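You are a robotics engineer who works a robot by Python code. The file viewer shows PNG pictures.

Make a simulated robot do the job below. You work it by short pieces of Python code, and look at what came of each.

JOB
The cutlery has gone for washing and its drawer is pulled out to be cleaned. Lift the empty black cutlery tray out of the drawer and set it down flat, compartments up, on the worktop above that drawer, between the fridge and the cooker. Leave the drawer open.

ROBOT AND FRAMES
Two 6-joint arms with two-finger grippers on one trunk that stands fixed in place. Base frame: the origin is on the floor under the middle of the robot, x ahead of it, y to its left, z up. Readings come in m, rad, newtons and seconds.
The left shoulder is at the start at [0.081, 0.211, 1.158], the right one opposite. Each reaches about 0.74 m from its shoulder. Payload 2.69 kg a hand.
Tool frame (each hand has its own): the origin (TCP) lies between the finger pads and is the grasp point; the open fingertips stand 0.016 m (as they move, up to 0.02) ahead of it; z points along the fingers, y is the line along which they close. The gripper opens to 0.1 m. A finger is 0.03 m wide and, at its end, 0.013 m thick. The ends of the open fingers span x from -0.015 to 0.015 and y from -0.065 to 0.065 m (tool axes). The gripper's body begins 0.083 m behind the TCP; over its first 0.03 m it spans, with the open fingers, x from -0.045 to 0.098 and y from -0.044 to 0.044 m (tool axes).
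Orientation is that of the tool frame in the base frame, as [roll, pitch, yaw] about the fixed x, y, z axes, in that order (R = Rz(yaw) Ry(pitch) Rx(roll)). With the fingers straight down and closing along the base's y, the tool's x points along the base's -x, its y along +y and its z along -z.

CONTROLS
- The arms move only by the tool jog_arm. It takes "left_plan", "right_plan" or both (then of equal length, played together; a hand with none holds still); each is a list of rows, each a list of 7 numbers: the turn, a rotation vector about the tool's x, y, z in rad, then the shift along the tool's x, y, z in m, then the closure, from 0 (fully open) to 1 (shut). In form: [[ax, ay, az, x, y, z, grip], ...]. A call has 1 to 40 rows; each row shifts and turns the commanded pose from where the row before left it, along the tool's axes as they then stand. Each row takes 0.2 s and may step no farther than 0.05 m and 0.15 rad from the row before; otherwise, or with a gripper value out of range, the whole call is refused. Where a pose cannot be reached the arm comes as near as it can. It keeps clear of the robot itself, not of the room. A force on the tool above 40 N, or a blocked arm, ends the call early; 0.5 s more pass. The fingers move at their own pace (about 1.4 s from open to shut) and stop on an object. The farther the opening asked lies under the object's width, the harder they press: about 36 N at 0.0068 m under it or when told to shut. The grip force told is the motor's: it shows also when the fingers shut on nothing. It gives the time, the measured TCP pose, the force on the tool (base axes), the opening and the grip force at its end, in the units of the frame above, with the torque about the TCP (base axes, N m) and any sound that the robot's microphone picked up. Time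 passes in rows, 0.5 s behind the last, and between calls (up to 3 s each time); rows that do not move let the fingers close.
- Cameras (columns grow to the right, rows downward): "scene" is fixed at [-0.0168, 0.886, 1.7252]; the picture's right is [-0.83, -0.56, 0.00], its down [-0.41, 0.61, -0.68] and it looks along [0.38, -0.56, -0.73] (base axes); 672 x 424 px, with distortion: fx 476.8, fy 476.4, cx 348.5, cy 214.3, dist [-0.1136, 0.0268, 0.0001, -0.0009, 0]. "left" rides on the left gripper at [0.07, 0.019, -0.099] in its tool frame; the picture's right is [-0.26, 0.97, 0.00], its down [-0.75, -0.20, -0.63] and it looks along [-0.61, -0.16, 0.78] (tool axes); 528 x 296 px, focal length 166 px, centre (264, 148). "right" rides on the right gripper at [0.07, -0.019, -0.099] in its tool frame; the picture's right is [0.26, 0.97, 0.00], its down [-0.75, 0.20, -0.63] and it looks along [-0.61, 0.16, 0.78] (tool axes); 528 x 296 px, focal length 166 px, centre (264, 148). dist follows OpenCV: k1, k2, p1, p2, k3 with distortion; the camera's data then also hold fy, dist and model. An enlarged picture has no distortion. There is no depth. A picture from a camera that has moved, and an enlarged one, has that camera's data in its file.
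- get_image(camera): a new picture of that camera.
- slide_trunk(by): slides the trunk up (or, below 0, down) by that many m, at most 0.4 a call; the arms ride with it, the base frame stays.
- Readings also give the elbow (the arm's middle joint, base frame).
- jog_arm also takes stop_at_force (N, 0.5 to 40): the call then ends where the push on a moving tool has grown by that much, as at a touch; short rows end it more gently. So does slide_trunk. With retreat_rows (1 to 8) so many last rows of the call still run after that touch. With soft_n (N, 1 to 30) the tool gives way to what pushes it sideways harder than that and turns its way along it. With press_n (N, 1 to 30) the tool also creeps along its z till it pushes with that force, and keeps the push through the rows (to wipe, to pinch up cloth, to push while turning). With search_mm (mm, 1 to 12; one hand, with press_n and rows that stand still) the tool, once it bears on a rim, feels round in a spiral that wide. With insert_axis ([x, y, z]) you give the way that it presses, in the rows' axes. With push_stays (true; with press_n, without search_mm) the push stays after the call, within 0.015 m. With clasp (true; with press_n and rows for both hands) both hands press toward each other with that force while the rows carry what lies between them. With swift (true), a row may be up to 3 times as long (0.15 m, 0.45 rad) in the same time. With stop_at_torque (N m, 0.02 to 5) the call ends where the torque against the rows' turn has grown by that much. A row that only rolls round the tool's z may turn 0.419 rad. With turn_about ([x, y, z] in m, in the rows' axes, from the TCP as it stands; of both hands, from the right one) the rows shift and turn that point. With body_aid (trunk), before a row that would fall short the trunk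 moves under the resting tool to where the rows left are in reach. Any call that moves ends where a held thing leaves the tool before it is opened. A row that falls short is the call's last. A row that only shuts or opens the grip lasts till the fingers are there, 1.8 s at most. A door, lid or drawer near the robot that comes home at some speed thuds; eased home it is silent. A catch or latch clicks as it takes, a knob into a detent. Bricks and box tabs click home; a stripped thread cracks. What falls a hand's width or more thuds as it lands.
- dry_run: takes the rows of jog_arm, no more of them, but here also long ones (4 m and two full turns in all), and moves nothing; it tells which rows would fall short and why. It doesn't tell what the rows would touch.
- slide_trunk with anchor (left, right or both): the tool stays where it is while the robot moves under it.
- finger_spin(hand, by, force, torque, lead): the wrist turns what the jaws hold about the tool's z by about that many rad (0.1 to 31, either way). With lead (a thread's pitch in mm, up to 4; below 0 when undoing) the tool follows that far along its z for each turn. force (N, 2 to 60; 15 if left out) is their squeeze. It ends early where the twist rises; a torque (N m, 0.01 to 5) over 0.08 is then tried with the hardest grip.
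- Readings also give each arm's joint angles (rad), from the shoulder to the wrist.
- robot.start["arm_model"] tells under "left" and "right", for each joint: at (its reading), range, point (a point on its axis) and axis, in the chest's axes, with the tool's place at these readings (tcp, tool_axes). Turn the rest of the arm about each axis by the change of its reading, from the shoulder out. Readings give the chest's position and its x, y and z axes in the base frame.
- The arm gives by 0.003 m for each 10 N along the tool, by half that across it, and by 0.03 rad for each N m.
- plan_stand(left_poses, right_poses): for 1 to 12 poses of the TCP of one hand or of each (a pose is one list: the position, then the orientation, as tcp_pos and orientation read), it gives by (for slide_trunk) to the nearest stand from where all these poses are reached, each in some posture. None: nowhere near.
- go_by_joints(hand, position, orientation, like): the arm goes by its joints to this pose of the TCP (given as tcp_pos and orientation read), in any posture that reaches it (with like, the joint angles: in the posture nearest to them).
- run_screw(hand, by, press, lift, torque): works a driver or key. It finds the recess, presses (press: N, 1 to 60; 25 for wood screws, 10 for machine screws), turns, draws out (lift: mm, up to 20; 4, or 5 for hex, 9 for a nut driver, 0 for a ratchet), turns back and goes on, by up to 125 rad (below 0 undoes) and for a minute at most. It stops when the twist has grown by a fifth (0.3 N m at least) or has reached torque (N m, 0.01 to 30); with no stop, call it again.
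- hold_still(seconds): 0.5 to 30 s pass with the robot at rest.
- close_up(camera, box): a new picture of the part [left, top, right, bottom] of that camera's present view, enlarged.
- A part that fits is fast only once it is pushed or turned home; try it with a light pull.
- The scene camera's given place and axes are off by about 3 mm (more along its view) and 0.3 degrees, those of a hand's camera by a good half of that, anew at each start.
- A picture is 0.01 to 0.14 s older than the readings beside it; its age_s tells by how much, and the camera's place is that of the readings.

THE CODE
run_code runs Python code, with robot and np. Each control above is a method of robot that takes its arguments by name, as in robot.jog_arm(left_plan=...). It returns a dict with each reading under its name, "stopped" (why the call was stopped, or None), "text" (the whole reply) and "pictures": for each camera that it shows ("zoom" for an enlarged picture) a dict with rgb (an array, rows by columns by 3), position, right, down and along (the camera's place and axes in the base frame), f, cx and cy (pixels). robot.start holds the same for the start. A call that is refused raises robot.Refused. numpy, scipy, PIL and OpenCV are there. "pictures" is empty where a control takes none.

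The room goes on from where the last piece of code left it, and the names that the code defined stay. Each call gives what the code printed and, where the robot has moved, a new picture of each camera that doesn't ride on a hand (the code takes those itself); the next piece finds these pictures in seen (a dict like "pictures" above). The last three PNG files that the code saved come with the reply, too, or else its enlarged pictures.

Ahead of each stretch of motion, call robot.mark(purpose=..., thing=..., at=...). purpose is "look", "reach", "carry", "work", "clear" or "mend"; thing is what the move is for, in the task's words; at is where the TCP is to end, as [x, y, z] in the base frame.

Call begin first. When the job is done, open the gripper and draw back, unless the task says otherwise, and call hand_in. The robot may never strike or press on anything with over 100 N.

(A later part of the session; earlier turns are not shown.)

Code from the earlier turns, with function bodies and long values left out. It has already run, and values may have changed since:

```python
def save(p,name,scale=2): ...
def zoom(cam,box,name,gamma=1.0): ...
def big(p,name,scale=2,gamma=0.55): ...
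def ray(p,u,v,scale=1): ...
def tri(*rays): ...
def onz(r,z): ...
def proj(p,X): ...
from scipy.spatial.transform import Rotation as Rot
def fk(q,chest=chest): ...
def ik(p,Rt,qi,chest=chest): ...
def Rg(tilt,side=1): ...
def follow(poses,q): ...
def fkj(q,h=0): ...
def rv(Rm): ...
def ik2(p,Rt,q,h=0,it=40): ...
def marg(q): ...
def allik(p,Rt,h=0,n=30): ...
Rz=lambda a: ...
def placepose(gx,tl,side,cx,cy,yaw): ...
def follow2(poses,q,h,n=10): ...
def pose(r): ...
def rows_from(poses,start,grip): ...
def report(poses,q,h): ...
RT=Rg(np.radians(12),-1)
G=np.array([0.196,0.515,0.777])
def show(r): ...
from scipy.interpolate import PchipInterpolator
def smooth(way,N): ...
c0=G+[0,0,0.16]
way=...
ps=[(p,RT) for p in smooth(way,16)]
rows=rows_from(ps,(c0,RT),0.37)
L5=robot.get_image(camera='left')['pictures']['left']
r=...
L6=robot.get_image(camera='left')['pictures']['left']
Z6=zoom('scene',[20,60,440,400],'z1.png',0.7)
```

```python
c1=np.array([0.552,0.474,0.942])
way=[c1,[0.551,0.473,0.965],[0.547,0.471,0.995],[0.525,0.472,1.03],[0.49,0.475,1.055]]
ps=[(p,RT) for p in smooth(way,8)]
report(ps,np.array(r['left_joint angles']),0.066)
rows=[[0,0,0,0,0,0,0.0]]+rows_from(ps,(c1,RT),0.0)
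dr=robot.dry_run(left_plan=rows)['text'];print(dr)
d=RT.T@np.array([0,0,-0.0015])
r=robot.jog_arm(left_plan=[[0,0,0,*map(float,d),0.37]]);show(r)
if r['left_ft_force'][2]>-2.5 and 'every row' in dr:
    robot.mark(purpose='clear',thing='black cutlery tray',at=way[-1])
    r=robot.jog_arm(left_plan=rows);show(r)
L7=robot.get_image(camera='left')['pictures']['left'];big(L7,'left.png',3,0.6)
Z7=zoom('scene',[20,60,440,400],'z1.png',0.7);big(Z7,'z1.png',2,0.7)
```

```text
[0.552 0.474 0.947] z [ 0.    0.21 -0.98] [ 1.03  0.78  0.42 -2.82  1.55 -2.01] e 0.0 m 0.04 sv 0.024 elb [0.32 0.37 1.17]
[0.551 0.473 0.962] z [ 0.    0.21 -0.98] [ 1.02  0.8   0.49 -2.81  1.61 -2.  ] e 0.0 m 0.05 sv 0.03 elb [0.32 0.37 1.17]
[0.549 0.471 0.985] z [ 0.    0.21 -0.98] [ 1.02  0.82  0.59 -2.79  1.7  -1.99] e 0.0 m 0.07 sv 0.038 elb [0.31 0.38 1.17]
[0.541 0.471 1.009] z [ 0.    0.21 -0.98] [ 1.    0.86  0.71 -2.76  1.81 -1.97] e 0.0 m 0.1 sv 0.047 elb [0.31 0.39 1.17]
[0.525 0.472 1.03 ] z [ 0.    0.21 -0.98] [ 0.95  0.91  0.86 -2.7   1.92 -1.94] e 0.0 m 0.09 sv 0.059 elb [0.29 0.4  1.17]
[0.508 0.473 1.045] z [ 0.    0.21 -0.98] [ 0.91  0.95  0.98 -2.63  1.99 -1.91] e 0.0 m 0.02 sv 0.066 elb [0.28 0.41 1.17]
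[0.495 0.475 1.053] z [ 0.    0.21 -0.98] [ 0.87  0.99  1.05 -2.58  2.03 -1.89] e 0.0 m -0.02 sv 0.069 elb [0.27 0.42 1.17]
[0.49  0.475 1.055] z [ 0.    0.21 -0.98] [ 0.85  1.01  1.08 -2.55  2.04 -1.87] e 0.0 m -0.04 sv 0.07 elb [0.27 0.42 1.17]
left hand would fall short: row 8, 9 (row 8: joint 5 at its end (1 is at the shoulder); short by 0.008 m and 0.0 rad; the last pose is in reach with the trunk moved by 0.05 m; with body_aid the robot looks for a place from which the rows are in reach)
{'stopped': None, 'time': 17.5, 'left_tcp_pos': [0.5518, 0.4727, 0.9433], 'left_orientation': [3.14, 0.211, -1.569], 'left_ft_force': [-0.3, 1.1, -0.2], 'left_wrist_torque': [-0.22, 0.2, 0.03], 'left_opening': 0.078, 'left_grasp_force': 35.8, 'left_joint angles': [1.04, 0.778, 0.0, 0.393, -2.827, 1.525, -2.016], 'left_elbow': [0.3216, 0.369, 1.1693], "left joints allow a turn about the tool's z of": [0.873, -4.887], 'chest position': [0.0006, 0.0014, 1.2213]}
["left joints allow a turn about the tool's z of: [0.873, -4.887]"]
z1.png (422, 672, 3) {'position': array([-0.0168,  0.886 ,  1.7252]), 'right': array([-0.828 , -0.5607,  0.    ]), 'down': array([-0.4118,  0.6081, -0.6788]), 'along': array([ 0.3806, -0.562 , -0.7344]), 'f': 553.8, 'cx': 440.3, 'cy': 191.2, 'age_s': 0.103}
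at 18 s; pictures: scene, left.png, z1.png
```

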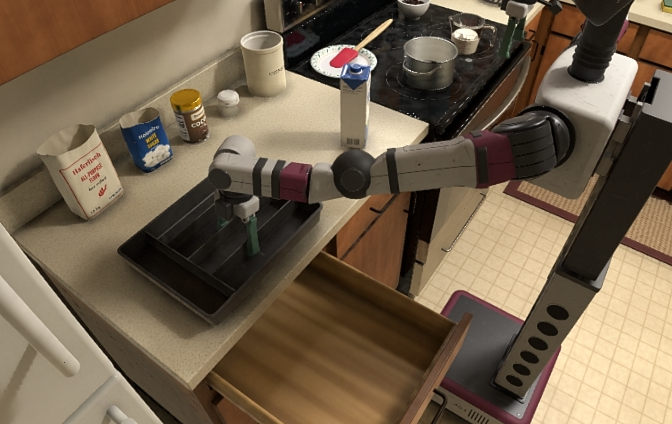

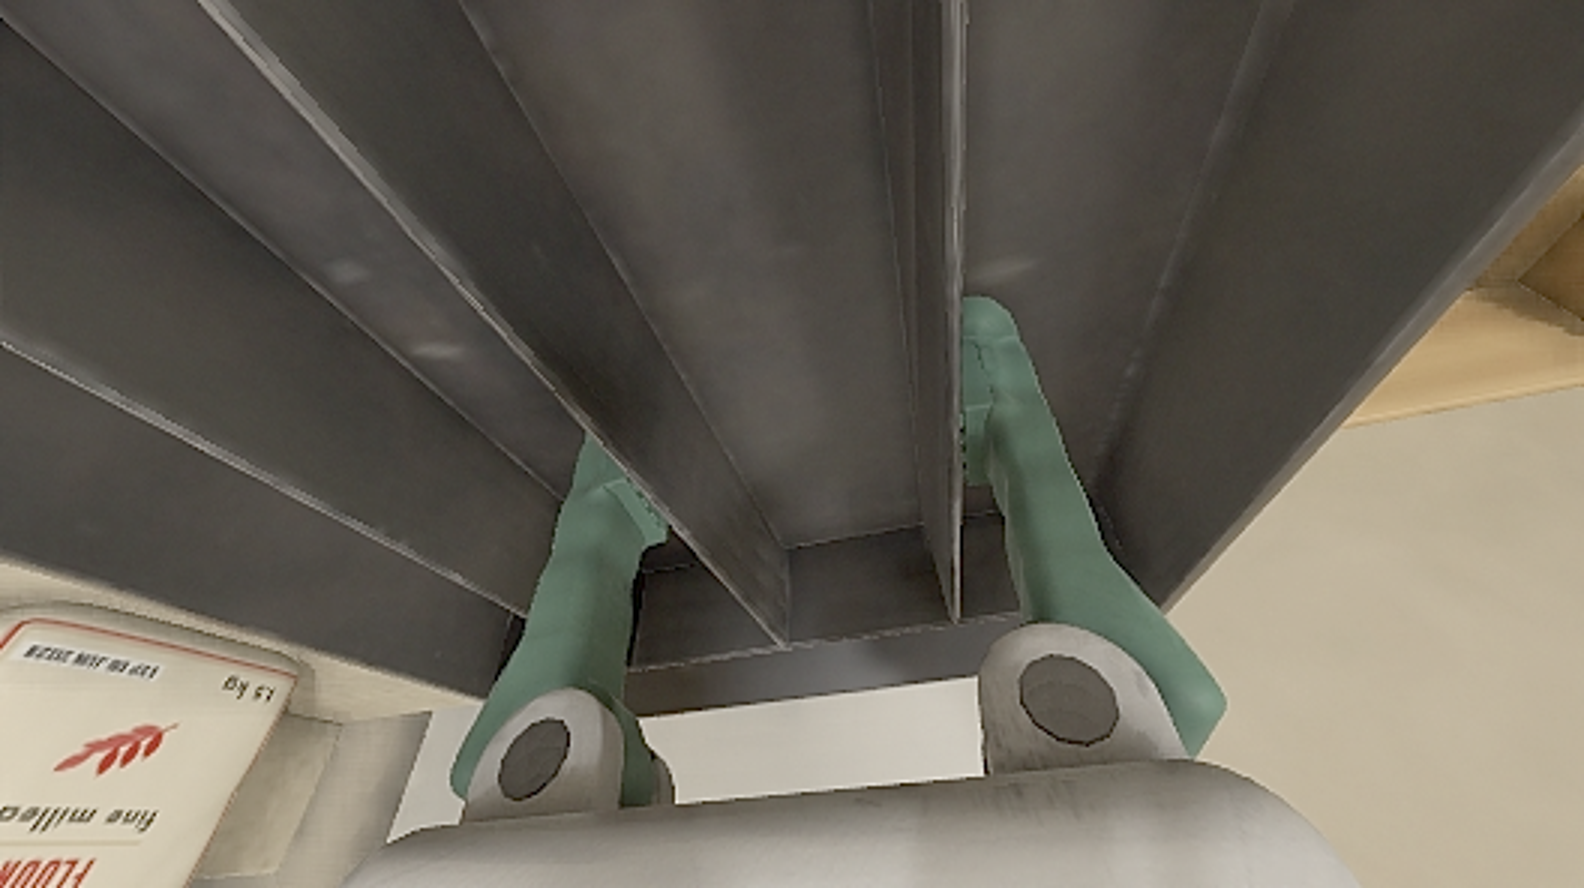

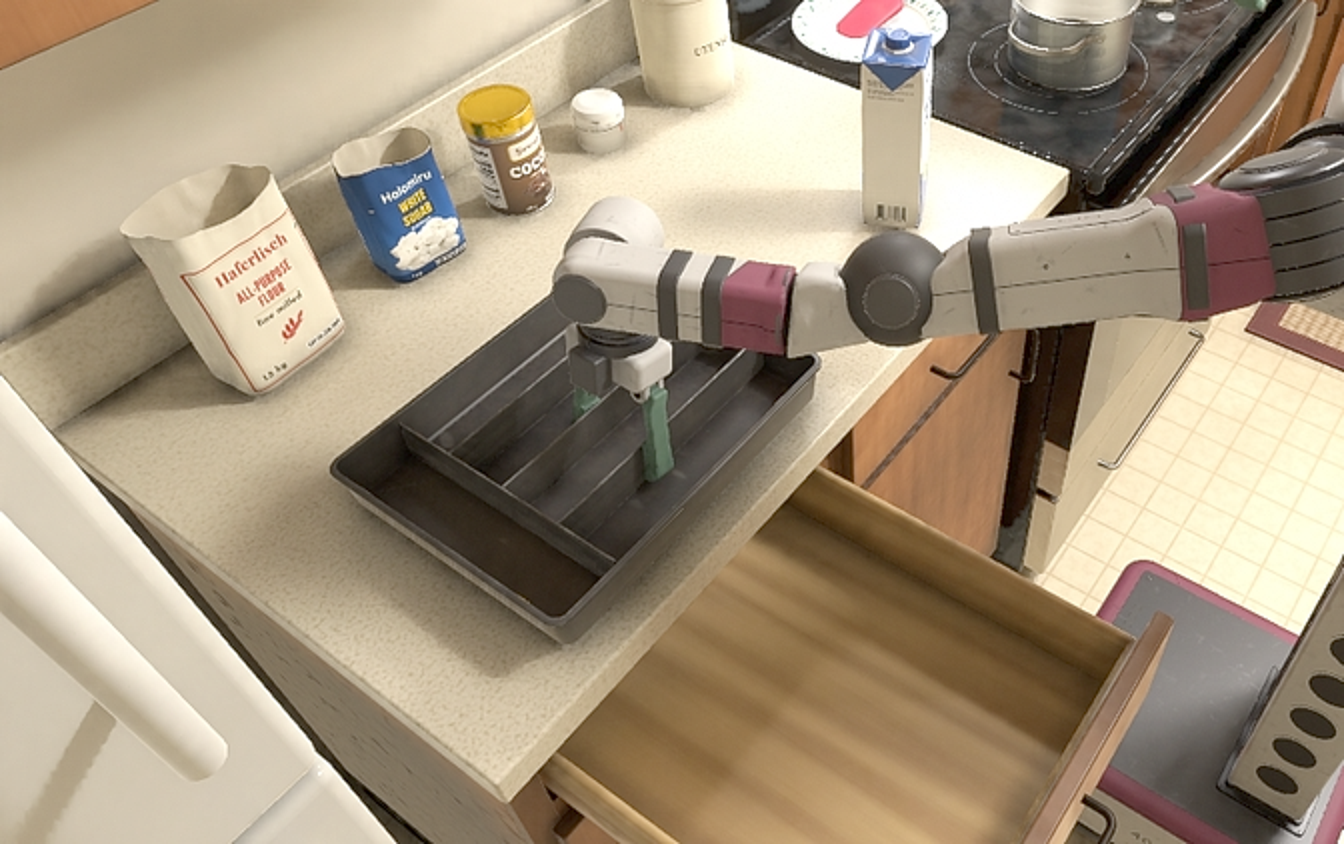

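```python
way=[c1,[0.551,0.473,0.965],[0.547,0.472,0.998],[0.515,0.47,1.045],[0.44,0.46,1.09]]
pp=smooth(way,10)
ps=[(p,Rot.from_rotvec([0,-np.radians(24)*np.clip((p[2]-0.99)/0.10,0,1),0]).as_matrix()@RT) for p in pp]
report(ps,np.array(r['left_joint angles']),0.066)
rows=[[0,0,0,0,0,0,0.0]]+rows_from(ps,(c1,RT),0.0)
print(np.linalg.norm(np.array(rows)[:,:3],axis=1).max())
dr=robot.dry_run(left_plan=rows)['text'];print(dr)
if 'every row' in dr:
    robot.mark(purpose='clear',thing='black cutlery tray',at=way[-1])
    r=robot.jog_arm(left_plan=rows);show(r)
L7=robot.get_image(camera='left')['pictures']['left'];big(L7,'left.png',3,0.6)
Z7=zoom('scene',[20,60,440,400],'z1.png',0.7);big(Z7,'z1.png',2,0.7)
```

```text
[0.552 0.474 0.947] z [ 0.    0.21 -0.98] [ 1.03  0.78  0.42 -2.82  1.55 -2.01] e 0.0001 m 0.04 sv 0.024 elb [0.32 0.37 1.17]
[0.551 0.473 0.961] z [ 0.    0.21 -0.98] [ 1.02  0.8   0.49 -2.81  1.61 -2.  ] e 0.0 m 0.05 sv 0.029 elb [0.32 0.37 1.17]
[0.549 0.472 0.984] z [ 0.    0.21 -0.98] [ 1.02  0.82  0.57 -2.8   1.69 -2.  ] e 0.0 m 0.07 sv 0.036 elb [0.31 0.38 1.17]
[0.543 0.472 1.01 ] z [ 0.08  0.21 -0.97] [ 0.92  0.88  0.84 -2.67  1.78 -1.91] e 0.0 m 0.19 sv 0.058 elb [0.29 0.4  1.16]
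[0.524 0.471 1.036] z [ 0.19  0.21 -0.96] [ 0.79  0.99  1.12 -2.49  1.82 -1.78] e 0.0 m 0.18 sv 0.075 elb [0.26 0.43 1.15]
[0.502 0.469 1.057] z [ 0.27  0.21 -0.94] [ 0.68  1.1   1.31 -2.32  1.8  -1.66] e 0.0 m 0.2 sv 0.078 elb [0.23 0.45 1.15]
[0.479 0.466 1.072] z [ 0.33  0.21 -0.92] [ 0.57  1.22  1.47 -2.16  1.75 -1.54] e 0.0001 m 0.26 sv 0.072 elb [0.2  0.47 1.17]
[0.459 0.463 1.083] z [ 0.37  0.21 -0.91] [ 0.47  1.34  1.58 -2.03  1.66 -1.44] e 0.0001 m 0.34 sv 0.062 elb [0.17 0.48 1.18]
[0.445 0.461 1.088] z [ 0.39  0.21 -0.9 ] [ 0.39  1.43  1.65 -1.94  1.59 -1.38] e 0.0 m 0.42 sv 0.053 elb [0.15 0.49 1.2 ]
[0.44 0.46 1.09] z [ 0.4   0.21 -0.89] [ 0.36  1.47  1.67 -1.91  1.55 -1.36] e 0.0 m 0.45 sv 0.05 elb [0.14 0.49 1.21]
0.10969436885681128
every row is in reach
{'stopped': None, 'time': 21.7, 'left_tcp_pos': [0.4405, 0.4611, 1.0918], 'left_orientation': [-2.713, 0.189, -1.486], 'left_ft_force': [-0.4, 0.3, -0.6], 'left_wrist_torque': [0.01, -0.04, 0.01], 'left_opening': 0.1, 'left_grasp_force': 0.0, 'left_joint angles': [0.363, 1.47, 0.0, 1.67, -1.908, 1.557, -1.36], 'left_elbow': [0.1421, 0.4921, 1.2086], "left joints allow a turn about the tool's z of": [1.571, -4.363], 'chest position': [0.0008, 0.0017, 1.2212]}
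["left joints allow a turn about the tool's z of: [1.571, -4.363]"]
z1.png (422, 672, 3) {'position': array([-0.0168,  0.886 ,  1.7252]), 'right': array([-0.828 , -0.5607,  0.    ]), 'down': array([-0.4118,  0.6081, -0.6788]), 'along': array([ 0.3806, -0.562 , -0.7344]), 'f': 553.8, 'cx': 440.3, 'cy': 191.2, 'age_s': 0.093}
at 22 s; pictures: scene, left.png, z1.png
```

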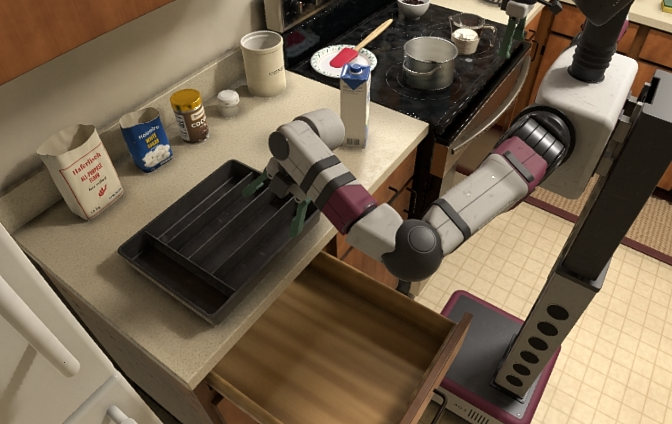

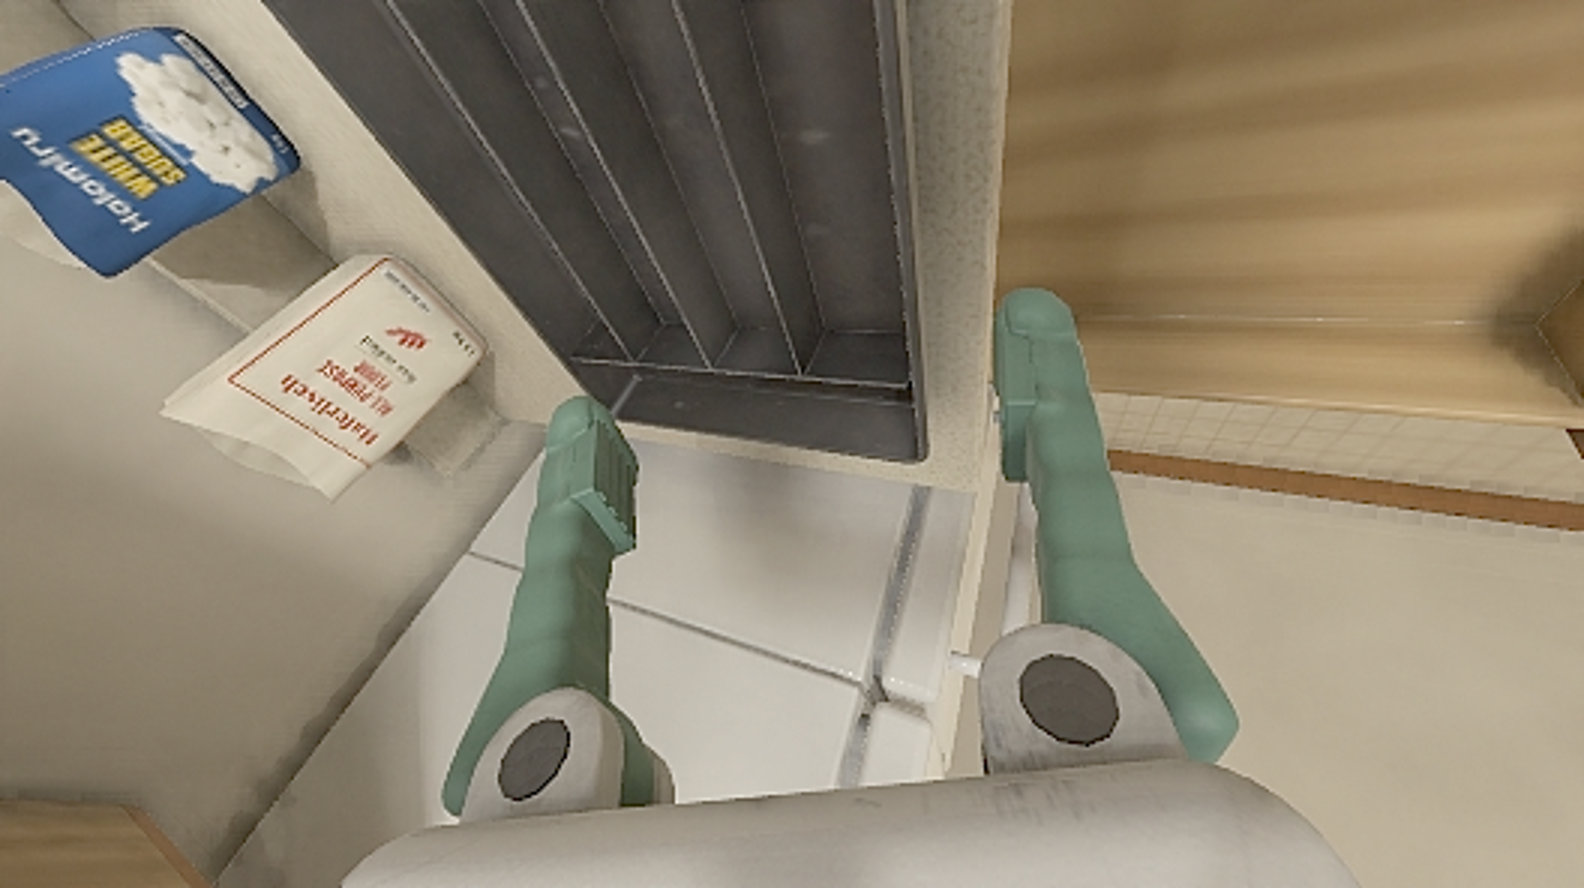

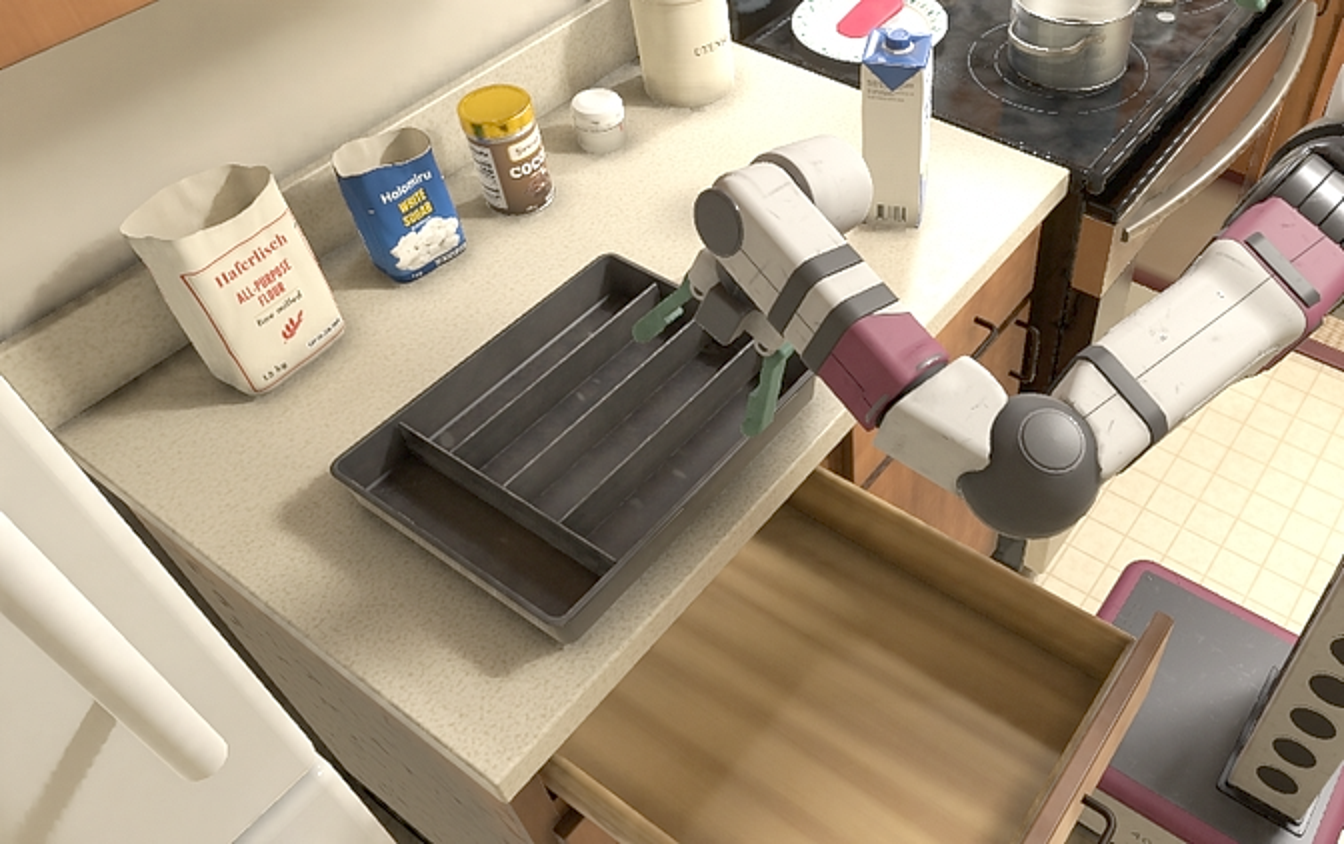

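Request:
hand_in()

```text
Handed in.
```

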